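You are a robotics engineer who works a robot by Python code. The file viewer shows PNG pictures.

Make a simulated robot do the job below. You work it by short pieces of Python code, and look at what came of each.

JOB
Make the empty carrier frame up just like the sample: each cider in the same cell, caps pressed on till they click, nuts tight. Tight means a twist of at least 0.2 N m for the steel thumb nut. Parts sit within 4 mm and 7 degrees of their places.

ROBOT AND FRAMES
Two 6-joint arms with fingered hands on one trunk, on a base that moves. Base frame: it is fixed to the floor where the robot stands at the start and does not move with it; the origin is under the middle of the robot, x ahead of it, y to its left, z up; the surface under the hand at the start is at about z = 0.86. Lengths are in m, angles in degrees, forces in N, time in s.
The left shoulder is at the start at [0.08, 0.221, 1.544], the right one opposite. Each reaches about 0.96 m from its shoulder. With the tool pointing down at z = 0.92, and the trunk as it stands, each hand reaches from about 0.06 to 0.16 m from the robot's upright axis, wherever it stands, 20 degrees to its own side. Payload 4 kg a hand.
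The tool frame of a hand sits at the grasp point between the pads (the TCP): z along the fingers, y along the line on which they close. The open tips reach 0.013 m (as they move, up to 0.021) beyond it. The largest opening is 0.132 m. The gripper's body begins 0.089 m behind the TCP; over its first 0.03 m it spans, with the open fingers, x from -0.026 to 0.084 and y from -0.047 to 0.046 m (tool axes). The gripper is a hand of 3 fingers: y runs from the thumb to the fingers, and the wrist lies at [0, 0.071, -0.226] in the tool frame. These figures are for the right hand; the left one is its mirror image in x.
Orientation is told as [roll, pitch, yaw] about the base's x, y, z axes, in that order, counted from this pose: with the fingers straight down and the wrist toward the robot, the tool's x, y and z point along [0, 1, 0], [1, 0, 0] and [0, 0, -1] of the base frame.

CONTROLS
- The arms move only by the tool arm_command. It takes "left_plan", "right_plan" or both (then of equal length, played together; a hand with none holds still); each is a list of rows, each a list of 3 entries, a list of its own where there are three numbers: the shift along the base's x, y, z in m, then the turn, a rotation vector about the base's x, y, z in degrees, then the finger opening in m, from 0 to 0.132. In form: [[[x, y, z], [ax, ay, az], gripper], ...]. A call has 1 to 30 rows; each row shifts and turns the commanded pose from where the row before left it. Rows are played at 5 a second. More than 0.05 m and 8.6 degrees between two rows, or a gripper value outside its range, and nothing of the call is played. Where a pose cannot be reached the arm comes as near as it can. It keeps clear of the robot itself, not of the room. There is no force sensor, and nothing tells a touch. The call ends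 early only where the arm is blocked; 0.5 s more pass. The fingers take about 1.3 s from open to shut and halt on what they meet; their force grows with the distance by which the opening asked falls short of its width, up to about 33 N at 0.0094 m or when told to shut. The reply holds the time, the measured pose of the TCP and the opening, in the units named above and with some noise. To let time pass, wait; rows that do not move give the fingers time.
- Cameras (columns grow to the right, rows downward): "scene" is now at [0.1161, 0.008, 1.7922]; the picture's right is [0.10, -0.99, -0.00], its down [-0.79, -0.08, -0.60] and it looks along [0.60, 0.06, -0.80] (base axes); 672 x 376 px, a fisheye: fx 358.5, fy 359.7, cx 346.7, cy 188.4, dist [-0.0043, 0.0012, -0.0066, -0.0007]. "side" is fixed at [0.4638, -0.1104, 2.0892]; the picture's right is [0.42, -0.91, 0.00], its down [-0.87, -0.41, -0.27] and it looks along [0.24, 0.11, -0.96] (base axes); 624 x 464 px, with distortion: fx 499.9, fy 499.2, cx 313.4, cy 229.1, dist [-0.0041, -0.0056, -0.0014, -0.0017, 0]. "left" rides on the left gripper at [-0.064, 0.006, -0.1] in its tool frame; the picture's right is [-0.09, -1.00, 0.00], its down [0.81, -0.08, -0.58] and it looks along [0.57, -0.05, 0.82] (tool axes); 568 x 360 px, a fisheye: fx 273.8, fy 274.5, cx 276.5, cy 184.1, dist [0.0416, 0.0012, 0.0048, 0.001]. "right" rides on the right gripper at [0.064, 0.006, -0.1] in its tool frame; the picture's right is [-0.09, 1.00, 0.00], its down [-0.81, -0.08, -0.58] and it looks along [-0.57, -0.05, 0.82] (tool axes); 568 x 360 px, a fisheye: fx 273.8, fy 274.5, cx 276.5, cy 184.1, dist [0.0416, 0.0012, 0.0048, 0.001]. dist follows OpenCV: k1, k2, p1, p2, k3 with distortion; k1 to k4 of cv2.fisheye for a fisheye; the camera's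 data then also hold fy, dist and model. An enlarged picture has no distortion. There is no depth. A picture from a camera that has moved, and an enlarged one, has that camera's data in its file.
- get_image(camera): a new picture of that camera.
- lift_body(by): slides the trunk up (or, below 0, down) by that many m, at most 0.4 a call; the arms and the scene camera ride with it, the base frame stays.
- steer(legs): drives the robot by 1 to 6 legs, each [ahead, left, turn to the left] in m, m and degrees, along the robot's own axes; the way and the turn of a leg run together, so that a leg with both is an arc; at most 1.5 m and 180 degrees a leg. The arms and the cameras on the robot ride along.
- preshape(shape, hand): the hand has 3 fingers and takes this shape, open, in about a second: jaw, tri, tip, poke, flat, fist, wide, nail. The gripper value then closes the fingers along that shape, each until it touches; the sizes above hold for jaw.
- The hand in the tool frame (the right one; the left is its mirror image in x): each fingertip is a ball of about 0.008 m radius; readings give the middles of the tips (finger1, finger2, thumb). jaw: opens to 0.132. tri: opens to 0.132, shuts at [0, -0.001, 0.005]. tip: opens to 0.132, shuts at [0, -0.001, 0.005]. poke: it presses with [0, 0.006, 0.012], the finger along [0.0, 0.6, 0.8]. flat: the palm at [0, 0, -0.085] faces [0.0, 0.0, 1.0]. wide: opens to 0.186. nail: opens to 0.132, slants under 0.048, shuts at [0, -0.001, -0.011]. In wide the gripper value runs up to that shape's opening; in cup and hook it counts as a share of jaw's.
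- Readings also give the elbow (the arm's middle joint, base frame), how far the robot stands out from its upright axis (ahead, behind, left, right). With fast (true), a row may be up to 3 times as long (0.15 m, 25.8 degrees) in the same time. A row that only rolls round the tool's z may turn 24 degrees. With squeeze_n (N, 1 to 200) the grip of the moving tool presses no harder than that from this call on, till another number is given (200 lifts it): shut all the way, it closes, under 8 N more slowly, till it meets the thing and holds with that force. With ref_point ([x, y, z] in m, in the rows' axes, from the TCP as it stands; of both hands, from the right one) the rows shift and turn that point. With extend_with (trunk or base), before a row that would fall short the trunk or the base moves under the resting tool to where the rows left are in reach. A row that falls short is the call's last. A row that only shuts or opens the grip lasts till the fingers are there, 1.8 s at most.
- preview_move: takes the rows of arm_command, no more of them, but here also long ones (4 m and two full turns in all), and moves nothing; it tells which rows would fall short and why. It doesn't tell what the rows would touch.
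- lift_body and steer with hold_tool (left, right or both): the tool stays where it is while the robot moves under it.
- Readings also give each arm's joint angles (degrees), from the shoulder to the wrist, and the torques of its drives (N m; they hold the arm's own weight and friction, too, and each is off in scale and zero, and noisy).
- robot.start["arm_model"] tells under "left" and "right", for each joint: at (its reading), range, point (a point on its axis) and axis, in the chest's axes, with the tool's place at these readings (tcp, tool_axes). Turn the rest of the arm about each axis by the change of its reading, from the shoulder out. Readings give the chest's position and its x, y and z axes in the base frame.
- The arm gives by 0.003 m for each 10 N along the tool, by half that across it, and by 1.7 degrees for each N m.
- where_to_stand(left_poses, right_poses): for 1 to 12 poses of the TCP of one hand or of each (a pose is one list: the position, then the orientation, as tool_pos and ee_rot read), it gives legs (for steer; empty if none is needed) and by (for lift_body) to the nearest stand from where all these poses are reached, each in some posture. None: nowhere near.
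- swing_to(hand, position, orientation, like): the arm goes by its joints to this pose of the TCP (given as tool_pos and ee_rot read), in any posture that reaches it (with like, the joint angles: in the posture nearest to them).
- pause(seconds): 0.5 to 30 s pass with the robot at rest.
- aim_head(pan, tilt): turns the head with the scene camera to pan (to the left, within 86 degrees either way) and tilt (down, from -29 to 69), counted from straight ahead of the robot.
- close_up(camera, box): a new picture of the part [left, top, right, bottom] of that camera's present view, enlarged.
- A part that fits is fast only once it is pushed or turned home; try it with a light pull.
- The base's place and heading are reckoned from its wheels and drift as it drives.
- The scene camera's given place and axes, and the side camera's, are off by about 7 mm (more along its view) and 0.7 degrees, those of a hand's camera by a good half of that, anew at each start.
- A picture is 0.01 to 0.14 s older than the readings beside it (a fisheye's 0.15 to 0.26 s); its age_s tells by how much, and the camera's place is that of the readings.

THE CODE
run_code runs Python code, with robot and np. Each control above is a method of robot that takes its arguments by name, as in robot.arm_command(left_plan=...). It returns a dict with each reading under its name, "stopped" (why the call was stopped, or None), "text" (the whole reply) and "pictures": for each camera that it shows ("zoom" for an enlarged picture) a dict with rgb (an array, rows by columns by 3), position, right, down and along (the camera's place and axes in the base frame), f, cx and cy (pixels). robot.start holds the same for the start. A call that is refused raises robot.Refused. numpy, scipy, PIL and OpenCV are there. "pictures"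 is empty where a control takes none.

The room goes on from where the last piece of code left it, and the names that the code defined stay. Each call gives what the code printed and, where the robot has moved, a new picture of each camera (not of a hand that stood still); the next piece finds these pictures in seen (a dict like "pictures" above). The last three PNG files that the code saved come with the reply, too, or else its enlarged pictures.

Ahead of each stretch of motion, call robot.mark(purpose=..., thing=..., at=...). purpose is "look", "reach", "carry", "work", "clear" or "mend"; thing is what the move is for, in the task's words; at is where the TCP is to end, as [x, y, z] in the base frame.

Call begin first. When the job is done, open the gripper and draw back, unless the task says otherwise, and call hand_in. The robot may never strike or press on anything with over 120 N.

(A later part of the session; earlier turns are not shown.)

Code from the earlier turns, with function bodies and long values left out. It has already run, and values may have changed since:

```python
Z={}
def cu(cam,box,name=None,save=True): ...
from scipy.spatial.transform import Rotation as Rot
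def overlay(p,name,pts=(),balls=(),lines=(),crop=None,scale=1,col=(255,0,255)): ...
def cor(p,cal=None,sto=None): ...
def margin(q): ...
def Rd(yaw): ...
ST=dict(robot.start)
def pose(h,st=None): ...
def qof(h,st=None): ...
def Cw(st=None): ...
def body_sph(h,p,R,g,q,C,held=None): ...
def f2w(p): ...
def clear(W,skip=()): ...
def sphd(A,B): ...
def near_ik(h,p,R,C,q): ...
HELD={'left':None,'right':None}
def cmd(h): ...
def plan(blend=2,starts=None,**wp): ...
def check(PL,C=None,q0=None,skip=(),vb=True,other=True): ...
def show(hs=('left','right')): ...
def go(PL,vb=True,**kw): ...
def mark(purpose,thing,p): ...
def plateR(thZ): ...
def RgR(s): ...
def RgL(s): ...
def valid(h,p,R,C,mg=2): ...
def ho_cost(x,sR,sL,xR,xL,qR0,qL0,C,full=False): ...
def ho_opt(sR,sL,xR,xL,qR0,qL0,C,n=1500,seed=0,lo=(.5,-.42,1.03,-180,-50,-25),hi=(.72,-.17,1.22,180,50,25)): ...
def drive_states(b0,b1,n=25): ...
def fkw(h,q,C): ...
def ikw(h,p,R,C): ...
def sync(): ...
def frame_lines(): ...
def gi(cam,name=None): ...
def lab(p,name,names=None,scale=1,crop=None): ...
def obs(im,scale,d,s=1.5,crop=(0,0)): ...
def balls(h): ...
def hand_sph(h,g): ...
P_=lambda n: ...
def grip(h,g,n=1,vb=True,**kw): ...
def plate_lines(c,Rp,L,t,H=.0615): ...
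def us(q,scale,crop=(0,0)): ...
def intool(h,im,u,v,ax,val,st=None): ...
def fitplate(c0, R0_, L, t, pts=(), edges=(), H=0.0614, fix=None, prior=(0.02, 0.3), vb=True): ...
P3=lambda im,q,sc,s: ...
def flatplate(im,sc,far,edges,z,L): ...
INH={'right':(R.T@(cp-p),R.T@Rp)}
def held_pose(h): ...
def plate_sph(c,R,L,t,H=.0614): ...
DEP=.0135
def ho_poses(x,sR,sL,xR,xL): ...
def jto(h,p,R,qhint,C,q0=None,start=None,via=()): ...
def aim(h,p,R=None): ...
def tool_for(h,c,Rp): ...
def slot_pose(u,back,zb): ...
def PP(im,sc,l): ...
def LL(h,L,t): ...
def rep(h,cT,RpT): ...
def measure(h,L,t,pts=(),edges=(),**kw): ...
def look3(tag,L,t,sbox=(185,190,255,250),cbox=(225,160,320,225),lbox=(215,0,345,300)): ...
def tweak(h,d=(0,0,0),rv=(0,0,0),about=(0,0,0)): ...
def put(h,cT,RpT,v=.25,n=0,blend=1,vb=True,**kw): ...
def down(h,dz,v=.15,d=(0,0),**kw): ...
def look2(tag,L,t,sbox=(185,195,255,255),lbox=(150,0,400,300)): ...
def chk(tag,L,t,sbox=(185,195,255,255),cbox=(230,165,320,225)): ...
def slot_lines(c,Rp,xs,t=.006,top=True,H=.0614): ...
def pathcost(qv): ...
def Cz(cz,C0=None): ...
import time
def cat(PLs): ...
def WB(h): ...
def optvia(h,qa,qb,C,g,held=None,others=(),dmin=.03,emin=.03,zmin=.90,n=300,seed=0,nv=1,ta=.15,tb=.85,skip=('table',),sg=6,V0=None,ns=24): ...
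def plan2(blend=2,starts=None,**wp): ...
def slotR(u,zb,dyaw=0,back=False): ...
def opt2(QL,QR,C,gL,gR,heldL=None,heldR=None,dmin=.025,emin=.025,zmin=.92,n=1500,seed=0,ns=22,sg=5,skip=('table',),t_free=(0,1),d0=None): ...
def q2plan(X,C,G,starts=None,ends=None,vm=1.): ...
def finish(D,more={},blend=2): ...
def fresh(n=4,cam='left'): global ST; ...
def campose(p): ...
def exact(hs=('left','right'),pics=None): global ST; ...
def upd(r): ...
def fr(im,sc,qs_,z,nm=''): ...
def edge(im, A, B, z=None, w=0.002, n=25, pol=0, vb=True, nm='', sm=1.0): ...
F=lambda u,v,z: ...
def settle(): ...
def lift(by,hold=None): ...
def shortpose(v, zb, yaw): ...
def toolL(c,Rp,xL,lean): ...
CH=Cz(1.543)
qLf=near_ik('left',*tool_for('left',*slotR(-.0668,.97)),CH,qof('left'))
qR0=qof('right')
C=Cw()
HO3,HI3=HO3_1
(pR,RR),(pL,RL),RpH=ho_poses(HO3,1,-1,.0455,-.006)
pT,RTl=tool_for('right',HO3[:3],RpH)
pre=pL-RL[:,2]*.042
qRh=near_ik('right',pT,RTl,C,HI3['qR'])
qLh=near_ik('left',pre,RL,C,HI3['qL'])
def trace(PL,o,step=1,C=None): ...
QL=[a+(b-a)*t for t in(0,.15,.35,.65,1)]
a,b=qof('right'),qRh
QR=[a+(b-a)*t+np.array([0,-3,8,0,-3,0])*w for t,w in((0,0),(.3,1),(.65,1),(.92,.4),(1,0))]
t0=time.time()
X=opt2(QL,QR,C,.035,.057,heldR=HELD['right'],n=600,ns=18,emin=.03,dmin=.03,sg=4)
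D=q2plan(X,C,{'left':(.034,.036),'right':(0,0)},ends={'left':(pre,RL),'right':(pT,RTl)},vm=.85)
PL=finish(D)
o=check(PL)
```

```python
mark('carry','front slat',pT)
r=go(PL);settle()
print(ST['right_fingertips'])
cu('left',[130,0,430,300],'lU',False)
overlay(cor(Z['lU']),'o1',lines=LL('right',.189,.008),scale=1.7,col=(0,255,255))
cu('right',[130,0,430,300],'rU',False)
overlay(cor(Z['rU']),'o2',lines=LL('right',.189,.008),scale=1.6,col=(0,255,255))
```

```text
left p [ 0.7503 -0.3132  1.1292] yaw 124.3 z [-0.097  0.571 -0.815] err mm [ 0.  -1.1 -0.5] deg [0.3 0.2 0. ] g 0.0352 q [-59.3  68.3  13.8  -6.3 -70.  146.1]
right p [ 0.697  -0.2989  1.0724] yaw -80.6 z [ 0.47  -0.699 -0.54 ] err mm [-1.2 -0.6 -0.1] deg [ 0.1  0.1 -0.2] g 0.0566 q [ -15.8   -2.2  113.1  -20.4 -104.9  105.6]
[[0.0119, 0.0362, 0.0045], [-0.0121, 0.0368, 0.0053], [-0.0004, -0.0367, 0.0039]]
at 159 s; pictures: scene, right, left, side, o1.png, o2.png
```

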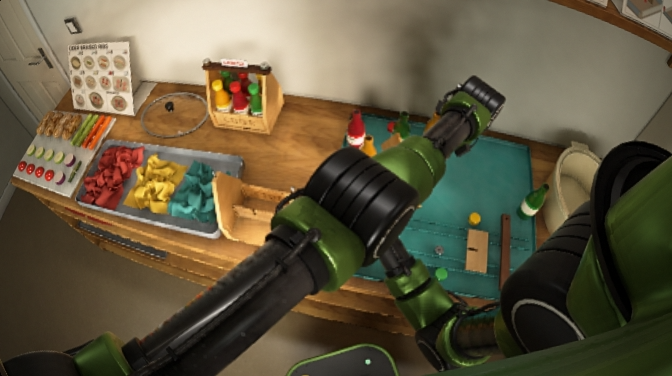

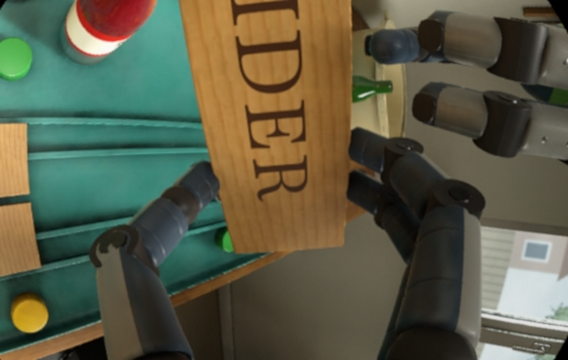

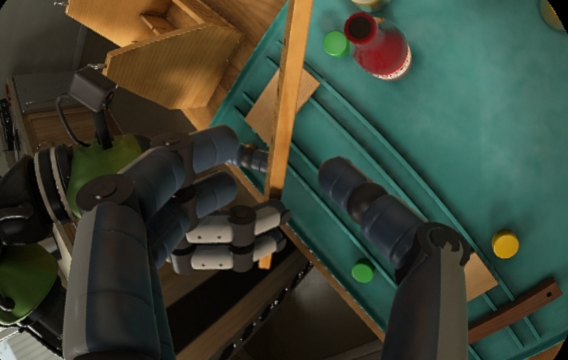

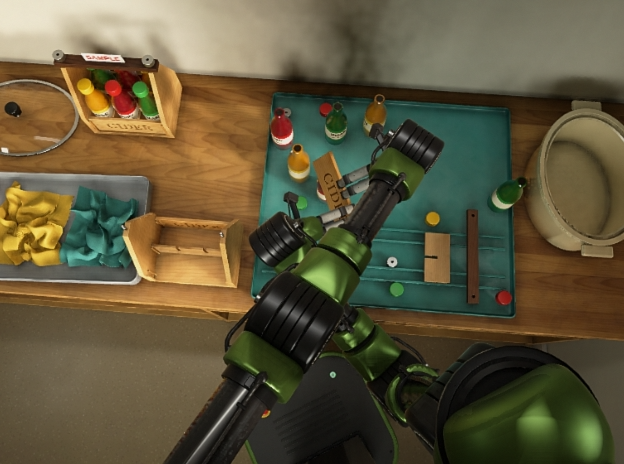

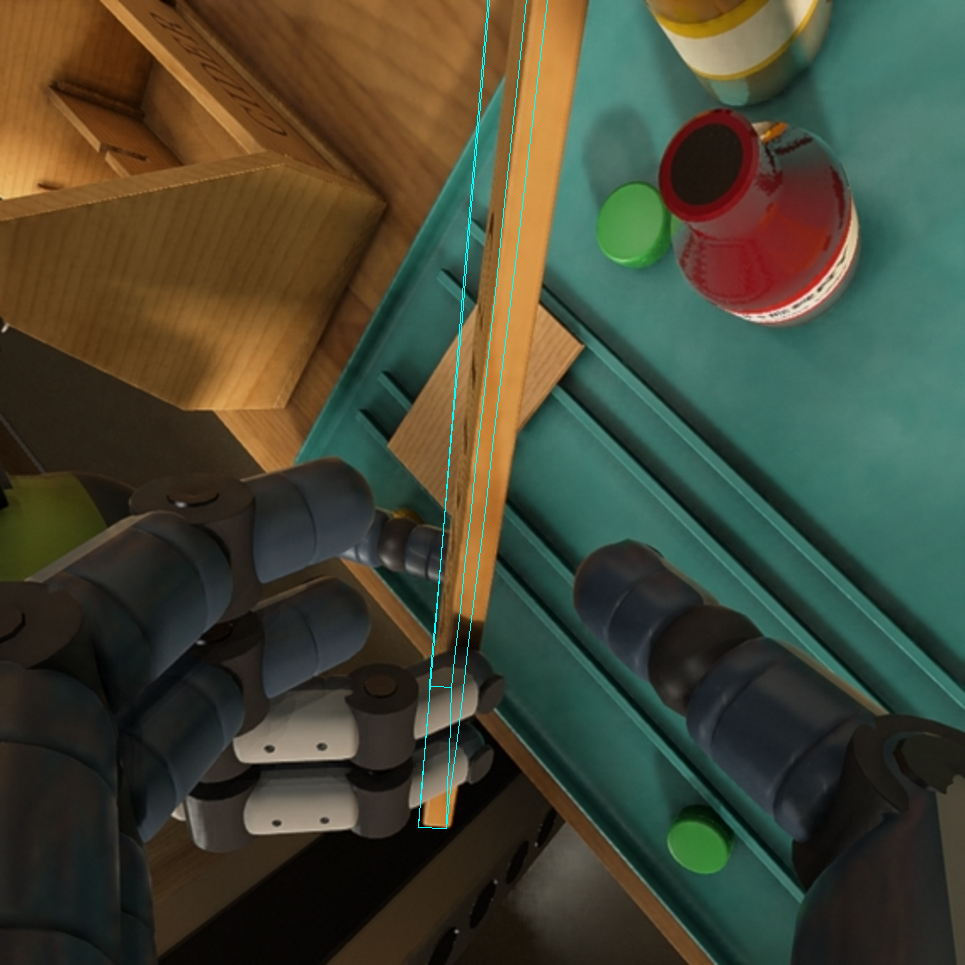

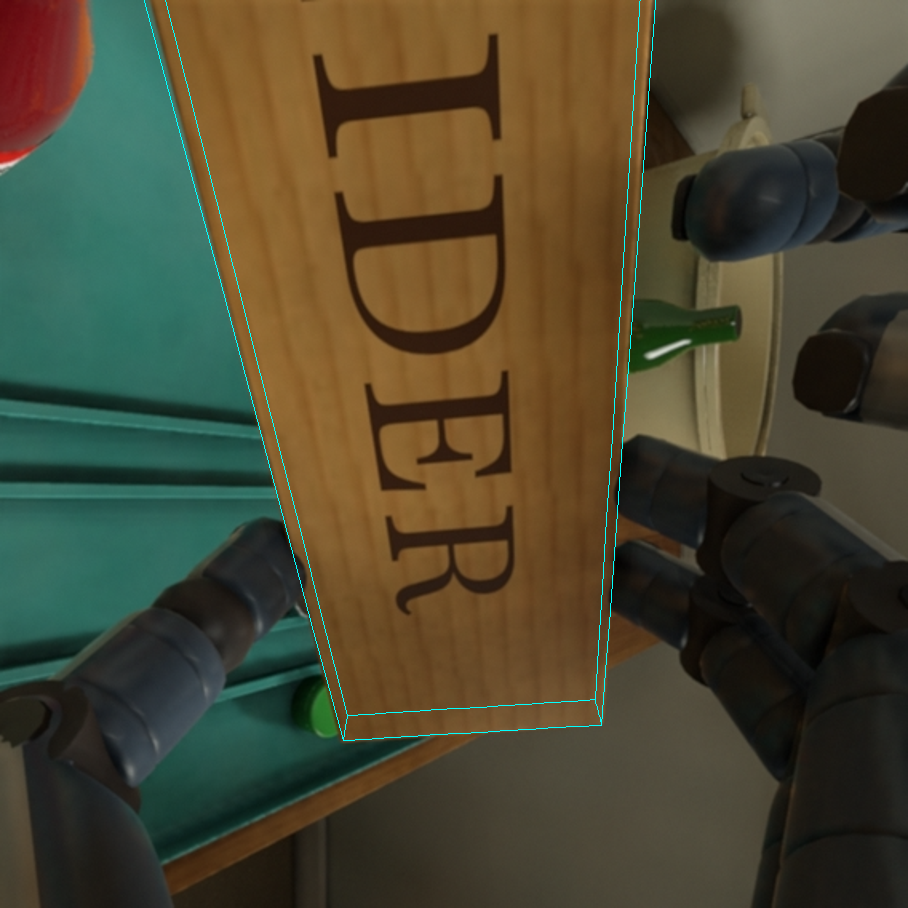

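```python
pts=PP('lU',1.7,[((423,824),(1,-1,1)),((451,827),(1,1,1))])+PP('rU',1.6,[((343,741),(1,-1,-1)),((603,727),(1,-1,1))])
edges=PP('lU',1.7,[((588,2),(None,1,1)),((505,500),(None,1,1)),((530,2),(None,-1,1)),((513,2),(None,-1,-1))])+PP('rU',1.6,[((149,2),(None,-1,-1)),((655,2),(None,-1,1))])
c,Rp=measure('right',.189,.008,pts=pts,edges=edges,prior=(.004,.1))
pL=c+Rp@[-.006,0,.0307-DEP];RL=Rp@RgL(-1)
pl_,Rl_=pose('left')
print('left to go (tool)',Rl_.T@(pL-pl_),np.degrees(Rot.from_matrix(Rl_.T@RL).as_rotvec()))
a=aim('left',pL,RL);mid=aim('left',pL-RL[:,2]*.026,RL)
PL=plan(blend=1.5,left=[dict(**mid,v=.4),dict(**a,v=.3)])
o=check(PL)
if o['aa'][0]>.004:
    mark('reach','front slat',pL)
    r=go(PL)
    p,R=pose('left');print('off',R.T@(pL-p))
    r=grip('left',0,squeeze_n=16)
    c,Rp=held_pose('right')
    p,R=pose('left');INH['left']=(R.T@(c-p),R.T@Rp);print(INH['left'][0])
    cu('right',[130,0,430,300],'rF',False)
    overlay(cor(Z['rF']),'o2',lines=LL('right',.189,.008),scale=1.6,col=(0,255,255))
```

```text
res mm [-0.2  0.8  0.2  0.1  0.7 -0.1  0.2 -0.1  0.   0.7 -0.6  0.8 -0.1  0.1 -0.   0.3 -0.8  0.9] sd [0.25 0.19 0.21 0.27 0.13 0.09]
in hand [0.0451 0.0003 0.0064] turned by [-0.91  0.2  -1.53]
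left to go (tool) [ 0.0012 -0.0026  0.0421] [-0.6922 -0.2794  1.7238]
left rows 5 margin (5.2, 2.0, 'j2') clear (0.0677, 'bR1', 23, 5.0) maxstep 4 q [-58.  62.  22.  -5. -72. 143.]
arm-arm [0.0065 4.     3.     5.    ]
left p [ 0.7469 -0.2908  1.0937] yaw 122.3 z [-0.099  0.579 -0.809] err mm [ 0.5 -0.4 -0. ] deg [0.1 0.3 0. ] g 0.0352 q [-57.8  66.5  11.3  -5.6 -66.8 143.3]
off [ 0.0007 -0.0005  0.    ]
left p [ 0.7468 -0.2907  1.0935] yaw 122.3 z [-0.099  0.58  -0.809] err mm [ 0.4 -0.3 -0.2] deg [0.2 0.3 0. ] g 0.0039 q [-57.8  66.5  11.3  -5.7 -66.8 143.3]
  tips [[-0.0124, 0.0114, 0.0046], [0.0121, 0.0102, 0.0049], [-0.0001, -0.0087, 0.0032]]
[ 0.0066 -0.0004  0.0168]
at 162 s; pictures: scene, left, side, o2.png
```

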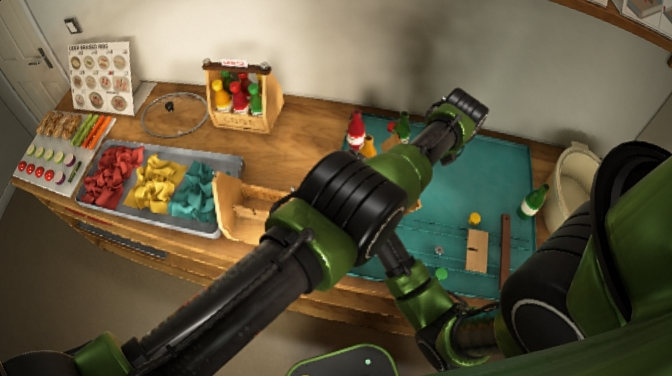

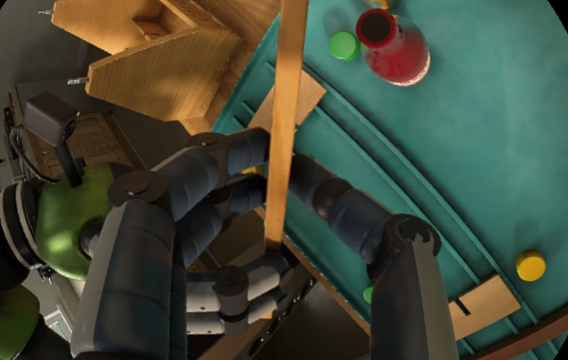

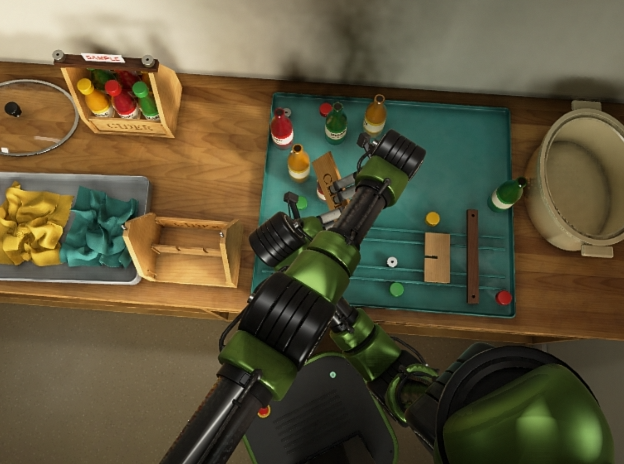

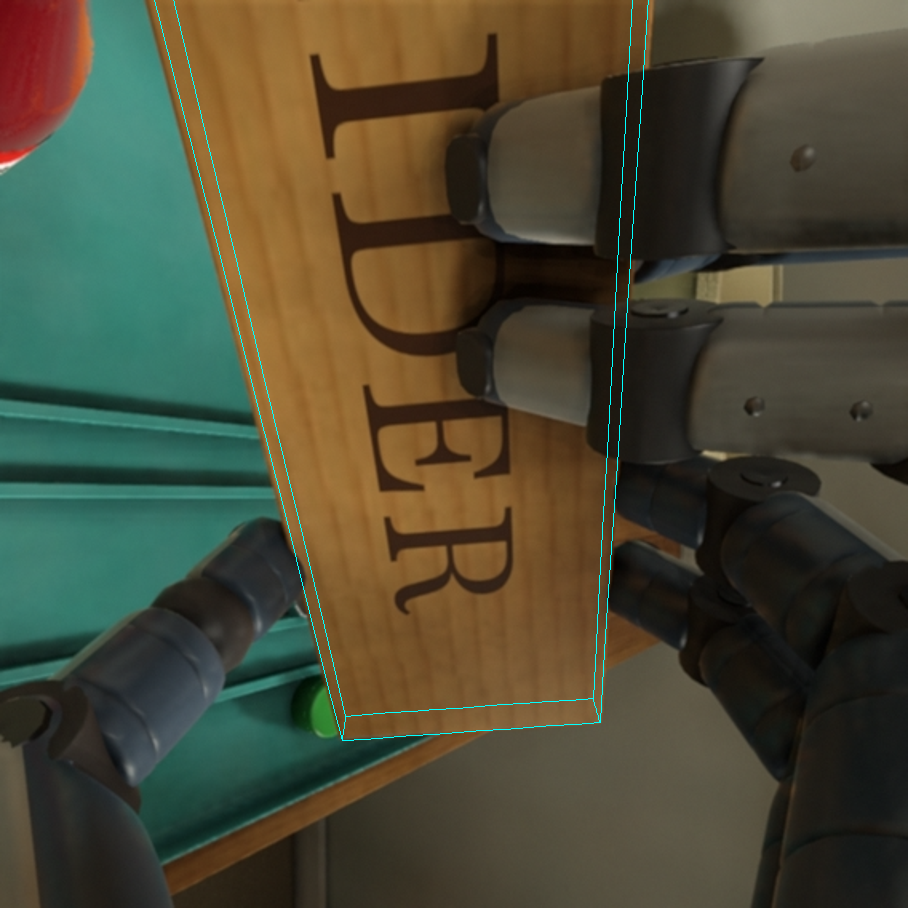

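```python
C=Cw()
def leftfinal(v,yw,du,ln,zb=.95):
    c,Rp=shortpose(v,zb,yw);s=np.sign(Rp[0,0]);p,R=toolL(c,Rp,du*s,ln*np.sign(du)*s)
    return [q for q in ikw('left',p,R,C) if q[4]<0][0],du*s
RES={}
DEP0=DEP
t0=time.time()
for nm,pk,ywR,v,ywL in(('d1R',[.674,-.18,.88],270,-.033,-90),('d1L',[.674,-.18,.88],270,.033,90),('d2L',[.674,-.5435,.88],90,.033,90),('d2R',[.674,-.5435,.88],90,-.033,-90)):
    qR0=[q for q in valid('right',pk,Rd(ywR),C) if q[4]<0][0]
    for du in(-.034,.034):
        try: qLf,x_=leftfinal(v,ywL,du,12)
        except Exception as e: print(nm,du,'no');continue
        if margin(qLf)<3: print(nm,du,'margin',margin(qLf));continue
        for sL in(-1,1):
            xL=x_*(-sL);LEAN=12*np.sign(xL);xR=-.0135*np.sign(xL)
            rg=np.random.default_rng(0);lo=np.array((.5,-.45,1.03,-180,-60,-30));hi=np.array((.78,-.1,1.22,180,60,30))
            Xs=rg.uniform(lo,hi,(500,6));cs=np.array([ho_cost(x,-1,sL,xR,xL,qR0,qLf,C) for x in Xs]);x=Xs[cs.argmin()];c_=cs.min();sg=(hi-lo)*np.array([.12,.12,.12,.05,.1,.1])
            if c_<999:
                for k in range(220):
                    y=x+rg.normal(size=6)*sg*(1-k/250);y[[0,1,2,4,5]]=np.clip(y,lo,hi)[[0,1,2,4,5]];cy=ho_cost(y,-1,sL,xR,xL,qR0,qLf,C)
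                    if cy<c_: x,c_=y,cy
                I=ho_cost(x,-1,sL,xR,xL,qR0,qLf,C,True);RES[(nm,du,sL)]=(x,I,xR,xL,LEAN,qR0,qLf)
                print(nm,du,sL,'xL',xL,x.round(2),I['c'],I['cR'],I['cL'],I['d'],I['e'],I['qR'].round(0),I['qL'].round(0),'t %.0f'%(time.time()-t0))
            else: print(nm,du,sL,'none')
LEAN=0.
```

```text
d1R -0.034 -1 xL -0.034 [  0.75  -0.1    1.07  92.77 -44.74   4.36] 15.4 5.7 5.6 0.061 0.042 [ 14.   9.  88.  83. -74. 102.] [ -23.   31.   75.    5. -100.  -89.] t 5
d1R -0.034 1 xL 0.034 [  0.76  -0.13   1.1  123.61 -54.35   5.51] 37.6 5.8 19.9 0.056 0.057 [  15.   22.   82.   79. -106.  104.] [-14.  48.  25. -84.  89. -97.] t 9
d1R 0.034 -1 xL 0.034 [  0.72  -0.13   1.1   88.75 -44.83  -0.31] 15.4 5.7 5.6 0.06 0.074 [ 15.  -2. 106.  81. -75. 106.] [ -27.   57.   30.    4.  -97. -103.] t 13
d1R 0.034 1 xL -0.034 [  0.5   -0.1    1.11 138.02 -60.    -1.4 ] 35.9 7.3 17.6 0.056 0.083 [  -8.    1.  113.   75. -107.  110.] [  -8.  -37.  125.  -75.   55. -107.] t 17
d1L -0.034 -1 xL 0.034 [ 0.78 -0.21  1.08  4.26  9.29 25.13] 45.2 17.5 17.7 0.06 0.042 [-20.  -1.  66.  42.  93. 158.] [-61.  56.  20. 117.  64.  47.] t 21
d1L -0.034 1 xL -0.034 [  0.77  -0.12   1.05  94.36 -43.28   5.5 ] 15.6 5.9 5.5 0.056 0.043 [ 17.  12.  80.  86. -78.  97.] [-15.  38.  44.  83. -95.  76.] t 26
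d1L 0.034 -1 xL -0.034 [  0.76  -0.29   1.08 -22.76  -7.46 -29.08] 32.3 14.2 9.5 0.061 0.041 [-18. -16.  94.  50.  63.  89.] [-34.  55.  26.  48. -62. 162.] t 31
d1L 0.034 1 xL 0.034 [  0.68  -0.1    1.15 110.54 -42.25  15.25] 17.1 6.5 5.9 0.056 0.058 [ 12.   4. 107.  84. -84. 123.] [ -14.   50.   35.   84. -107.  103.] t 36
d2L -0.034 -1 xL 0.034 [  0.77  -0.39   1.12 -32.92  -6.87  28.73] 40.4 11.4 18.4 0.027 0.078 [ -11.   -7.   91. -118.  -97.  -54.] [-73.  61.  20. 134.  54.  11.] t 40
d2L -0.034 1 xL -0.034 [  0.73  -0.34   1.04  46.45 -16.38   1.55] 36.6 18.0 9.4 0.056 0.07 [  52.  -19.   91.  -60.   77. -115.] [ -42.   52.   30.   53. -104.   58.] t 45
d2L 0.034 -1 xL -0.034 [  0.7   -0.22   1.14 -49.46 -19.06 -10.37] 25.7 12.0 7.3 0.061 0.073 [ -35.    6.   88. -112. -106. -110.] [-38.  55.  43.  28. -93. 152.] t 49
d2L 0.034 1 xL 0.034 [ 0.7  -0.14  1.16 95.96  4.57 11.42] 39.7 22.1 6.3 0.056 0.088 [ 19.  -3.  85. -45.  84. -91.] [ -32.   62.   32.   40. -106.  114.] t 52
d2R -0.034 -1 xL -0.034 [  0.68  -0.36   1.16   3.4  -30.17  15.11] 31.0 12.1 12.0 0.061 0.156 [  -5.  -42.  135. -100.  -43.  -72.] [ -55.   58.   46.   -7.  -96. -155.] t 58
d2R -0.034 1 xL 0.034 [  0.7   -0.12   1.14 116.92 -15.09  21.21] 60.4 23.9 23.7 0.056 0.076 [ 19.   7.  83. -68.  90. -67.] [ -21.   55.   32. -117.   99.  -61.] t 62
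d2R 0.034 -1 xL 0.034 [  0.67  -0.16   1.07  12.57 -28.55  16.42] 31.5 13.1 10.9 0.06 0.061 [ -41.  -16.  104. -101.  -70.  -70.] [ -51.   50.   38.  -26.  -88. -162.] t 67
d2R 0.034 1 xL -0.034 [  0.78  -0.11   1.04  95.72 -38.51  13.46] 59.2 22.4 23.7 0.056 0.042 [ 18.  13.  75. -89.  74. -82.] [ -16.   49.   25. -104.   96. -106.] t 73
at 162 s; pictures: none, as the robot has not moved
```

```python
def hosearch(sR,sL,xR,xL,qR0,qLf,C,n=400,m=250,lo=(.5,-.45,1.03,-180,-60,-30),hi=(.78,-.1,1.22,180,60,30),seed=0,x0=None):
    rg=np.random.default_rng(seed);lo=np.array(lo,float);hi=np.array(hi,float)
    Xs=rg.uniform(lo,hi,(n,6))
    if x0 is not None: Xs[0]=x0
    def cf(x):
        c_=ho_cost(x,sR,sL,xR,xL,qR0,qLf,C,True)
        if not isinstance(c_,dict): return c_
        return c_['c']+max(0,32-c_['qL'][2])*.3+max(0,32-c_['qR'][2])*.3
    cs=np.array([cf(x) for x in Xs]);x=Xs[cs.argmin()];c_=cs.min();sg=(hi-lo)*np.array([.12,.12,.12,.05,.1,.1])
    if c_>999: return None,None
    for k in range(m):
        y=x+rg.normal(size=6)*sg*(1-k/(m*1.12))*(rg.random(6)<.7);y[[0,1,2,4,5]]=np.clip(y,lo,hi)[[0,1,2,4,5]];cy=cf(y)
        if cy<c_: x,c_=y,cy
    I=ho_cost(x,sR,sL,xR,xL,qR0,qLf,C,True);(pR,RR),(pL,RL),Rp=ho_poses(x,sR,sL,xR,xL)
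    I['f']=[round(sphd(body_sph('right',pR,RR,gr,None,C),body_sph('left',pL,RL,gl,None,C))[0],4) for gr,gl in((.057,.03),(.057,.002),(.072,.002))]
    return x,I
qR0=[q for q in valid('right',[.674,-.5435,.88],Rd(270),C) if q[4]<0][0];print(qR0)
for du in(-.034,.034):
    qLf,x_=leftfinal(.033,90,du,12);print(du,qLf.round(0))
    for sL in(-1,1):
        xL=x_*(-sL);LEAN=12*np.sign(xL);xR=-.0135*np.sign(xL)
        x,I=hosearch(1,sL,xR,xL,qR0,qLf,C)
        if x is None: print(du,sL,'none');continue
        RES[('d2Lf',du,sL)]=(x,I,xR,xL,LEAN,qR0,qLf)
        print(du,sL,'xL',xL,x.round(2),I['c'],I['cR'],I['cL'],I['d'],I['e'],I['qR'].round(0),I['qL'].round(0),I['f'])
LEAN=0.
```

```text
[  59.0003   -1.7757   88.4246   35.7437 -105.0047   65.5232]
-0.034 [  -4.   16.   85.   43. -107.   70.]
-0.034 -1 xL 0.034 [  0.72  -0.36   1.03 -67.26 -31.05   4.18] 25.3 8.5 10.8 0.027 0.067 [  -6.    2.  101.  -20. -105.  101.] [-67.  52.  32.  -6. -69. 141.] [0.008, 0.008, 0.0088]
-0.034 1 xL -0.034 [ 0.73 -0.29  1.03 54.53 -6.7  13.19] 35.8 18.0 8.4 0.053 0.057 [ 40. -15. 104.  44. -79. -62.] [ -42.   52.   34.   43. -105.   70.] [0.0185, 0.0151, 0.0182]
0.034 [ -11.   47.   34.   35. -104.   76.]
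0.034 -1 xL -0.034 [  0.71  -0.27   1.06 -68.61 -31.87  17.07] 23.1 9.3 8.1 0.029 0.065 [ -19.    5.  102.  -23. -105.  123.] [-54.  55.  33.   3. -80. 132.] [0.008, 0.008, 0.0088]
0.034 1 xL 0.034 [ 0.64 -0.27  1.03 54.32  4.4   3.19] 37.5 19.4 8.3 0.058 0.093 [ 36. -34. 110.  57. -59. -82.] [ -50.   52.   32.   32. -106.   83.] [0.0185, 0.0151, 0.0182]
at 162 s; pictures: none, as the robot has not moved
```

```python
pc_,Rc_,_=cmd('right')
back=pc_-Rc_[:,2]*.032
mark('clear','front slat',back)
r=grip('right',.076,squeeze_n=200,vb=False)
HELD['right']=None;HELD['left']=plate_sph(*INH['left'],.189,.008)
PL=plan(blend=1,right=[dict(p=back,v=.45)])
o=check(PL)
r=go(PL);settle()
print(ST['left_fingertips'],ST['left_grip_width'])
cu('left',[215,0,345,330],'lG',False)
overlay(cor(Z['lG']),'o1',lines=LL('left',.189,.008),scale=1.7,col=(0,255,255))
cu('right',[130,0,430,300],'rG',False)
overlay(cor(Z['rG']),'o2',lines=LL('left',.189,.008),scale=1.6,col=(0,255,255))
```

```text
right rows 3 margin (5.9, 3.0, 'j4') clear (0.101, 'bR1', 23, 0.0) maxstep 2 q [ -20.   -0.  114.  -21. -109.  108.]
arm-arm [0.0045 3.     4.     0.5   ]
right p [ 0.6828 -0.2754  1.0899] yaw -80.7 z [ 0.469 -0.698 -0.541] err mm [-0.2  0.6  0.2] deg [ 0.2  0.1 -0.3] g 0.0751 q [ -20.    -0.5  114.3  -21.2 -108.9  108.4]
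[[-0.0122, 0.0102, 0.0045], [0.0121, 0.0102, 0.0049], [-0.0001, -0.0087, 0.0032]] 0.0035
at 165 s; pictures: scene, right, side, o1.png, o2.png
```

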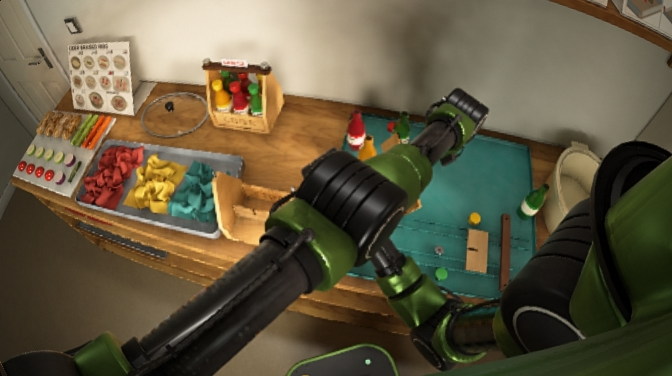

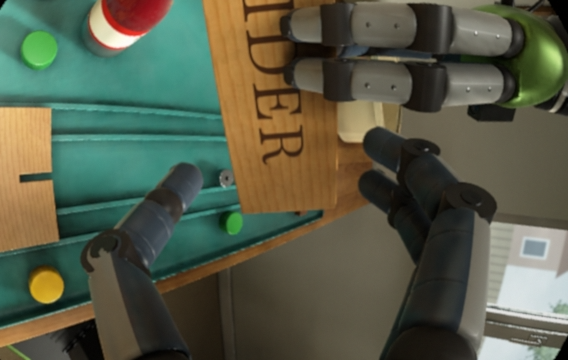

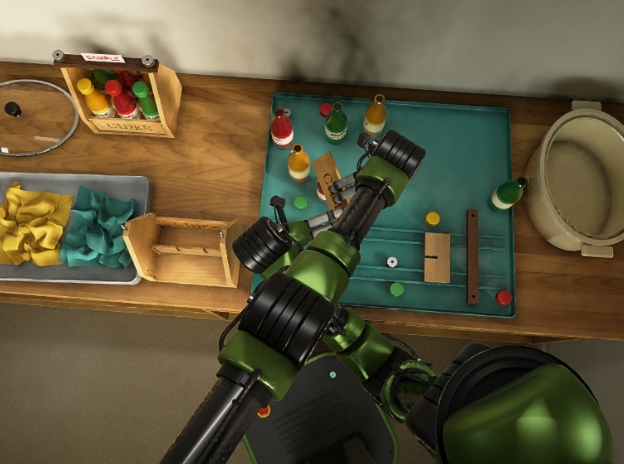

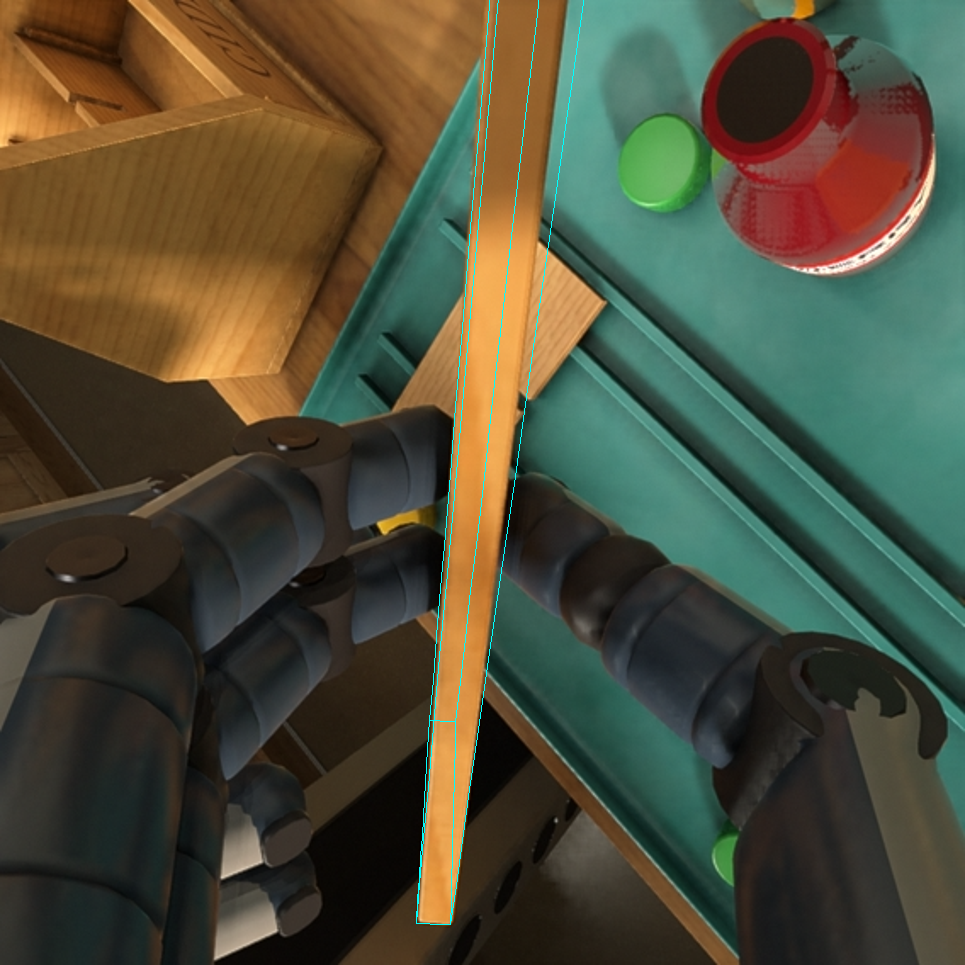

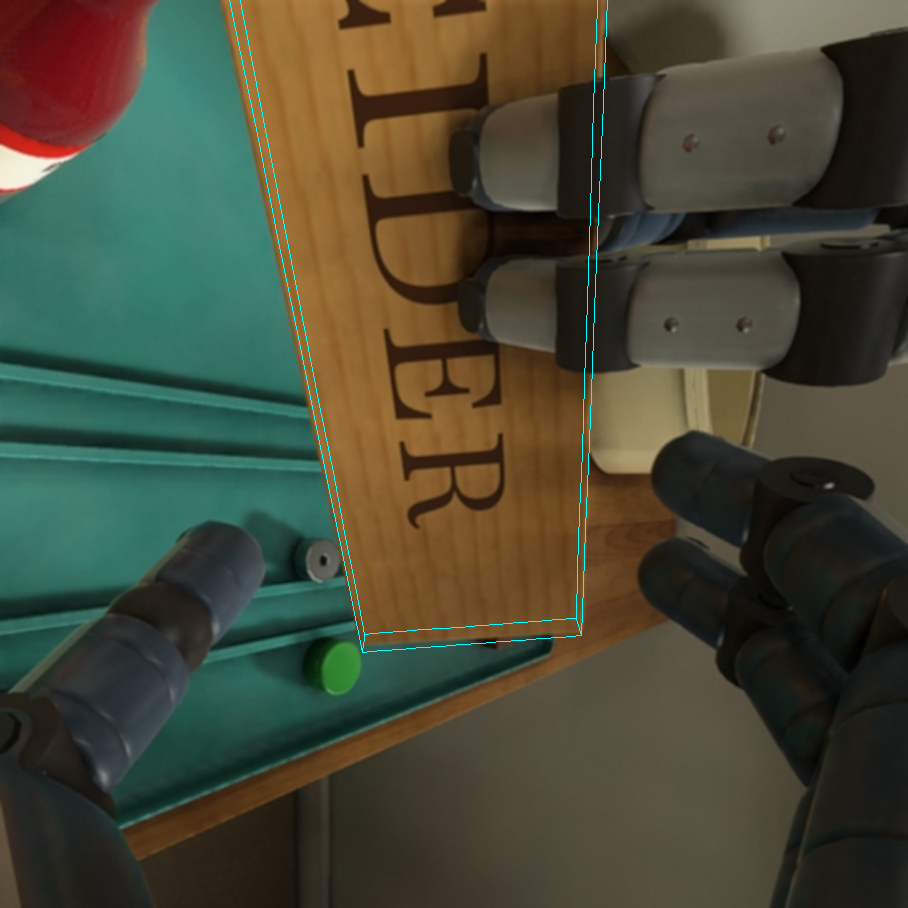

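```python
pts=PP('lG',1.7,[((419,922),(1,-1,1)),((451,923),(1,1,1))])+PP('rG',1.6,[((362,646),(1,-1,-1)),((581,634),(1,-1,1))])
edges=PP('lG',1.7,[((487,2),(None,-1,1)),((567,2),(None,1,1))])+PP('rG',1.6,[((222,2),(None,-1,-1)),((607,2),(None,-1,1))])
c,Rp=measure('left',.189,.008,pts=pts,edges=edges,prior=(.003,.03))
sync();C=Cw()
pA,RA=tool_for('left',*slotR(-.055,1.07,-25));qA=near_ik('left',pA,RA,C,np.array([-14,22,106,25,-96,148.]));print(qA,clear(body_sph('left',pA,RA,0,qA,C,HELD['left'])))
cD2=np.array([.6743,-.5435,.8757]);RpD2=plateR(-90)
pgR=cD2+RpD2@[-.013,0,0];pgR[2]=.8802;RgR_=RpD2@RgR(1)
pRa=pgR+[0,.01,.075];qRa=near_ik('right',pRa,RgR_,C,qR0);print(qRa)
a,b=qof('left'),qA;QL=[a+(b-a)*t+np.array([0,6,6,0,-8,0])*w for t,w in((0,0),(.03,.8),(.1,1.2),(.35,1.2),(.7,.8),(1,0))]
a,b=qof('right'),qRa;QR=[a+(b-a)*t+np.array([0,-14,10,0,4,0])*w for t,w in((0,0),(.05,.8),(.3,1.3),(.6,1),(.85,.5),(1,0))]
t0=time.time();X=opt2(QL,QR,C,0.004,.076,heldL=HELD['left'],n=1100,ns=22,emin=.025,dmin=.028,sg=5,zmin=.93);print(time.time()-t0)
D=q2plan(X,C,{'left':(0,0),'right':(.076,.08)},ends={'left':(pA,RA),'right':(pRa,RgR_)},vm=.9)
pB,RB=tool_for('left',*slotR(-.044,.97,-20));pC,RC=tool_for('left',*slotR(-.043,.945,-15))
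PL=finish(D,{'left':[dict(p=pB,R=RB,v=.45),dict(p=pC,R=RC,v=.3)],'right':[dict(p=pgR+[0,0,.03],v=.4)]});o=check(PL);trace(PL,o)
```

```text
res mm [ 0.2  0.  -0.3 -0.1 -0.2  0.2 -0.1  0.2 -0.2  0.1 -0.1  0.2  0.3 -0.1 -0.6  0.5] sd [0.24 0.28 0.28 0.5  0.12 0.1 ]
in hand [ 0.006  -0.0005  0.0173] turned by [ 1.23 -0.27  0.57]
[-10.8071  13.0605 111.2378  26.7135 -94.4074 143.6851] (0.009991102658061387, 'wallL', 34)
[  56.8347   -1.4715  100.4793   38.8759 -113.5442   75.278 ]
cost 44.9 (0.025, np.float64(1.058), np.float64(14.4)) (0.112, np.float64(0.944), np.float64(11.0)) d [  9.  15.  18.  31.  30.  28.  29.  34.  44.  60.  82. 117. 163. 207. 251. 269. 265. 264. 268. 275. 288. 305.]
65.88615202903748
left rows 24 margin (8.2, 0.5, 'j2') clear (0.0046, 'wallR', 62, 23.0) maxstep 11 q [-12.   8.  96.  22. -72. 145.]
right rows 24 margin (2.2, 15.0, 'j4') clear (0.0332, 'table', 23, 19.0) maxstep 10 q [  58.   -1.   92.   37. -108.   69.]
arm-arm [ 0.0077 72.      7.      2.    ]
0 ('l', [0.746, -0.29, 1.094], '37 bR1', 1.035) ('r', [0.683, -0.276, 1.09], '109 wallR', 1.042) [0.008 4.    7.   ]
1 ('l', [0.752, -0.287, 1.102], '45 bR1', 1.042) ('r', [0.677, -0.277, 1.085], '110 wallR', 1.038) [ 0.019 57.     7.   ]
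2 ('l', [0.767, -0.277, 1.127], '65 bR1', 1.065) ('r', [0.659, -0.28, 1.074], '115 wallR', 1.027) [ 0.008 72.     7.   ]
3 ('l', [0.784, -0.256, 1.154], '86 bR1', 1.09) ('r', [0.635, -0.288, 1.056], '125 wallR', 1.011) [ 0.021 75.    28.   ]
4 ('l', [0.796, -0.225, 1.164], '96 bR1', 1.1) ('r', [0.619, -0.308, 1.038], '151 wallR', 0.996) [ 0.023 75.    28.   ]
5 ('l', [0.803, -0.188, 1.16], '100 bR1', 1.097) ('r', [0.618, -0.338, 1.021], '165 bR1', 0.982) [ 0.05 75.   28.  ]
6 ('l', [0.805, -0.149, 1.152], '106 bY1', 1.091) ('r', [0.625, -0.366, 1.007], '152 bR1', 0.971) [ 0.092 63.    29.   ]
7 ('l', [0.802, -0.109, 1.146], '117 wallR', 1.085) ('r', [0.635, -0.391, 0.997], '148 bR1', 0.963) [ 0.148 63.    29.   ]
8 ('l', [0.792, -0.071, 1.149], '88 wallR', 1.089) ('r', [0.644, -0.415, 0.989], '152 bR1', 0.958) [ 0.21 63.   29.  ]
9 ('l', [0.778, -0.036, 1.165], '69 wallR', 1.102) ('r', [0.654, -0.436, 0.982], '160 bR1', 0.954) [ 0.266 63.    25.   ]
10 ('l', [0.757, -0.006, 1.181], '53 wallR', 1.117) ('r', [0.662, -0.456, 0.976], '172 bR1', 0.951) [ 0.266 74.    34.   ]
11 ('l', [0.73, 0.022, 1.187], '38 wallR', 1.121) ('r', [0.668, -0.475, 0.97], '181 bR1', 0.949) [ 0.264 74.    34.   ]
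12 ('l', [0.698, 0.043, 1.177], '23 wallR', 1.113) ('r', [0.673, -0.493, 0.966], '174 bG2', 0.947) [ 0.267 74.    34.   ]
13 ('l', [0.663, 0.054, 1.16], '28 wallR', 1.1) ('r', [0.677, -0.508, 0.962], '159 bG2', 0.945) [ 0.276 74.    34.   ]
14 ('l', [0.627, 0.058, 1.141], '24 wallL', 1.086) ('r', [0.682, -0.521, 0.958], '145 bG2', 0.944) [ 0.288 74.    34.   ]
15 ('l', [0.599, 0.057, 1.12], '8 wallL', 1.07) ('r', [0.686, -0.531, 0.953], '134 bG2', 0.94) [ 0.299 74.    34.   ]
16 ('l', [0.589, 0.056, 1.1], '9 wallL', 1.052) ('r', [0.687, -0.537, 0.94], '128 bG2', 0.928) [ 0.305 74.    34.   ]
17 ('l', [0.591, 0.056, 1.08], '9 wallL', 1.032) ('r', [0.687, -0.541, 0.923], '126 bG2', 0.911) [ 0.306 74.    34.   ]
18 ('l', [0.593, 0.056, 1.059], '8 wallL', 1.011) ('r', [0.687, -0.543, 0.913], '124 bG2', 0.9) [ 0.307 74.    34.   ]
19 ('l', [0.596, 0.056, 1.039], '8 wallL', 0.991) ('r', [0.687, -0.544, 0.91], '124 bG2', 0.898) [ 0.307 74.    34.   ]
20 ('l', [0.597, 0.057, 1.02], '7 wallL', 0.972) ('r', [0.687, -0.544, 0.91], '124 bG2', 0.898) [ 0.307 74.    34.   ]
21 ('l', [0.598, 0.057, 1.006], '6 wallL', 0.958) ('r', [0.687, -0.544, 0.91], '124 bG2', 0.898) [ 0.306 74.    34.   ]
22 ('l', [0.598, 0.057, 0.997], '5 wallR', 0.949) ('r', [0.687, -0.544, 0.91], '124 bG2', 0.898) [ 0.306 74.    34.   ]
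23 ('l', [0.598, 0.057, 0.993], '5 wallR', 0.945) ('r', [0.687, -0.544, 0.91], '124 bG2', 0.898) [ 0.306 74.    34.   ]
24 ('l', [0.598, 0.057, 0.993], '5 wallR', 0.945) ('r', [0.687, -0.544, 0.91], '124 bG2', 0.898) [ 0.306 74.    34.   ]
at 165 s; pictures: none, as the robot has not moved
```

```python
pRa=pgR+[0,.008,.05];X['right'][-1]=near_ik('right',pRa,RgR_,C,qR0);X['right'][-2][4]+=2
D=q2plan(X,C,{'left':(0,0),'right':(.076,.08)},ends={'left':(pA,RA),'right':(pRa,RgR_)},vm=.8)
D['left']=np.vstack([np.repeat(D['left'][:1],6,0),D['left']])
PL=finish(D,{'left':[dict(p=pB,R=RB,v=.45),dict(p=pC,R=RC,v=.3)],'right':[dict(p=pgR+[0,0,.028],v=.4)]});o=check(PL)
if o['aa'][0]>.006 and o['right']['mg'][0]>2 and o['left']['cl'][0]>.004:
    mark('carry','front slat',pC)
    r=go(PL);settle();show()
    cu('left',[215,0,345,340],'lH',False);overlay(cor(Z['lH']),'o1',lines=LL('left',.189,.008)+frame_lines(),scale=1.7,col=(0,255,255))
    cu('side',[170,235,240,290],'sH',False);overlay(cor(Z['sH']),'o2',lines=LL('left',.189,.008),scale=1.6,col=(0,255,255))
    cu('scene',[240,195,305,255],'cH',False);overlay(cor(Z['cH']),'o3',lines=LL('left',.189,.008),scale=1.5,col=(0,255,255))
```

```text
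left rows 26 margin (7.7, 0.5, 'j2') clear (0.0046, 'wallR', 62, 26.0) maxstep 10 q [-12.   8.  96.  22. -72. 145.]
right rows 26 margin (5.3, 16.0, 'j4') clear (0.0312, 'table', 23, 20.0) maxstep 9 q [  58.   -1.   92.   37. -108.   69.]
arm-arm [0.0083 4.     7.     0.    ]
left p [0.5964 0.0569 0.995 ] yaw 164.3 z [-0.026  0.007 -1.   ] err mm [-1.8  0.2  2. ] deg [-0.1  0.4  0. ] g 0.0035 q [-12.6   7.7  96.5  21.4 -71.8 145.4]
right p [ 0.6854 -0.542   0.9078] yaw -89.8 z [-0.005  0.002 -1.   ] err mm [-1.9  1.5 -0.4] deg [0.1 0.3 0.2] g 0.0783 q [  58.2   -0.3   91.2   36.8 -108.2   68.7]
left p [0.5961 0.0578 0.9946] yaw 164.2 z [-0.024  0.006 -1.   ] err mm [-2.   1.2  1.6] deg [-0.1  0.3 -0.1] g 0.0035 q [-12.5   7.8  96.5  21.4 -71.9 145.4]
right p [ 0.6854 -0.542   0.9078] yaw -89.8 z [-0.005  0.002 -1.   ] err mm [-1.9  1.5 -0.4] deg [0.1 0.3 0.2] g 0.0783 q [  58.2   -0.3   91.2   36.8 -108.2   68.7]
at 172 s; pictures: scene, right, left, side, o1.png, o2.png, o3.png
```

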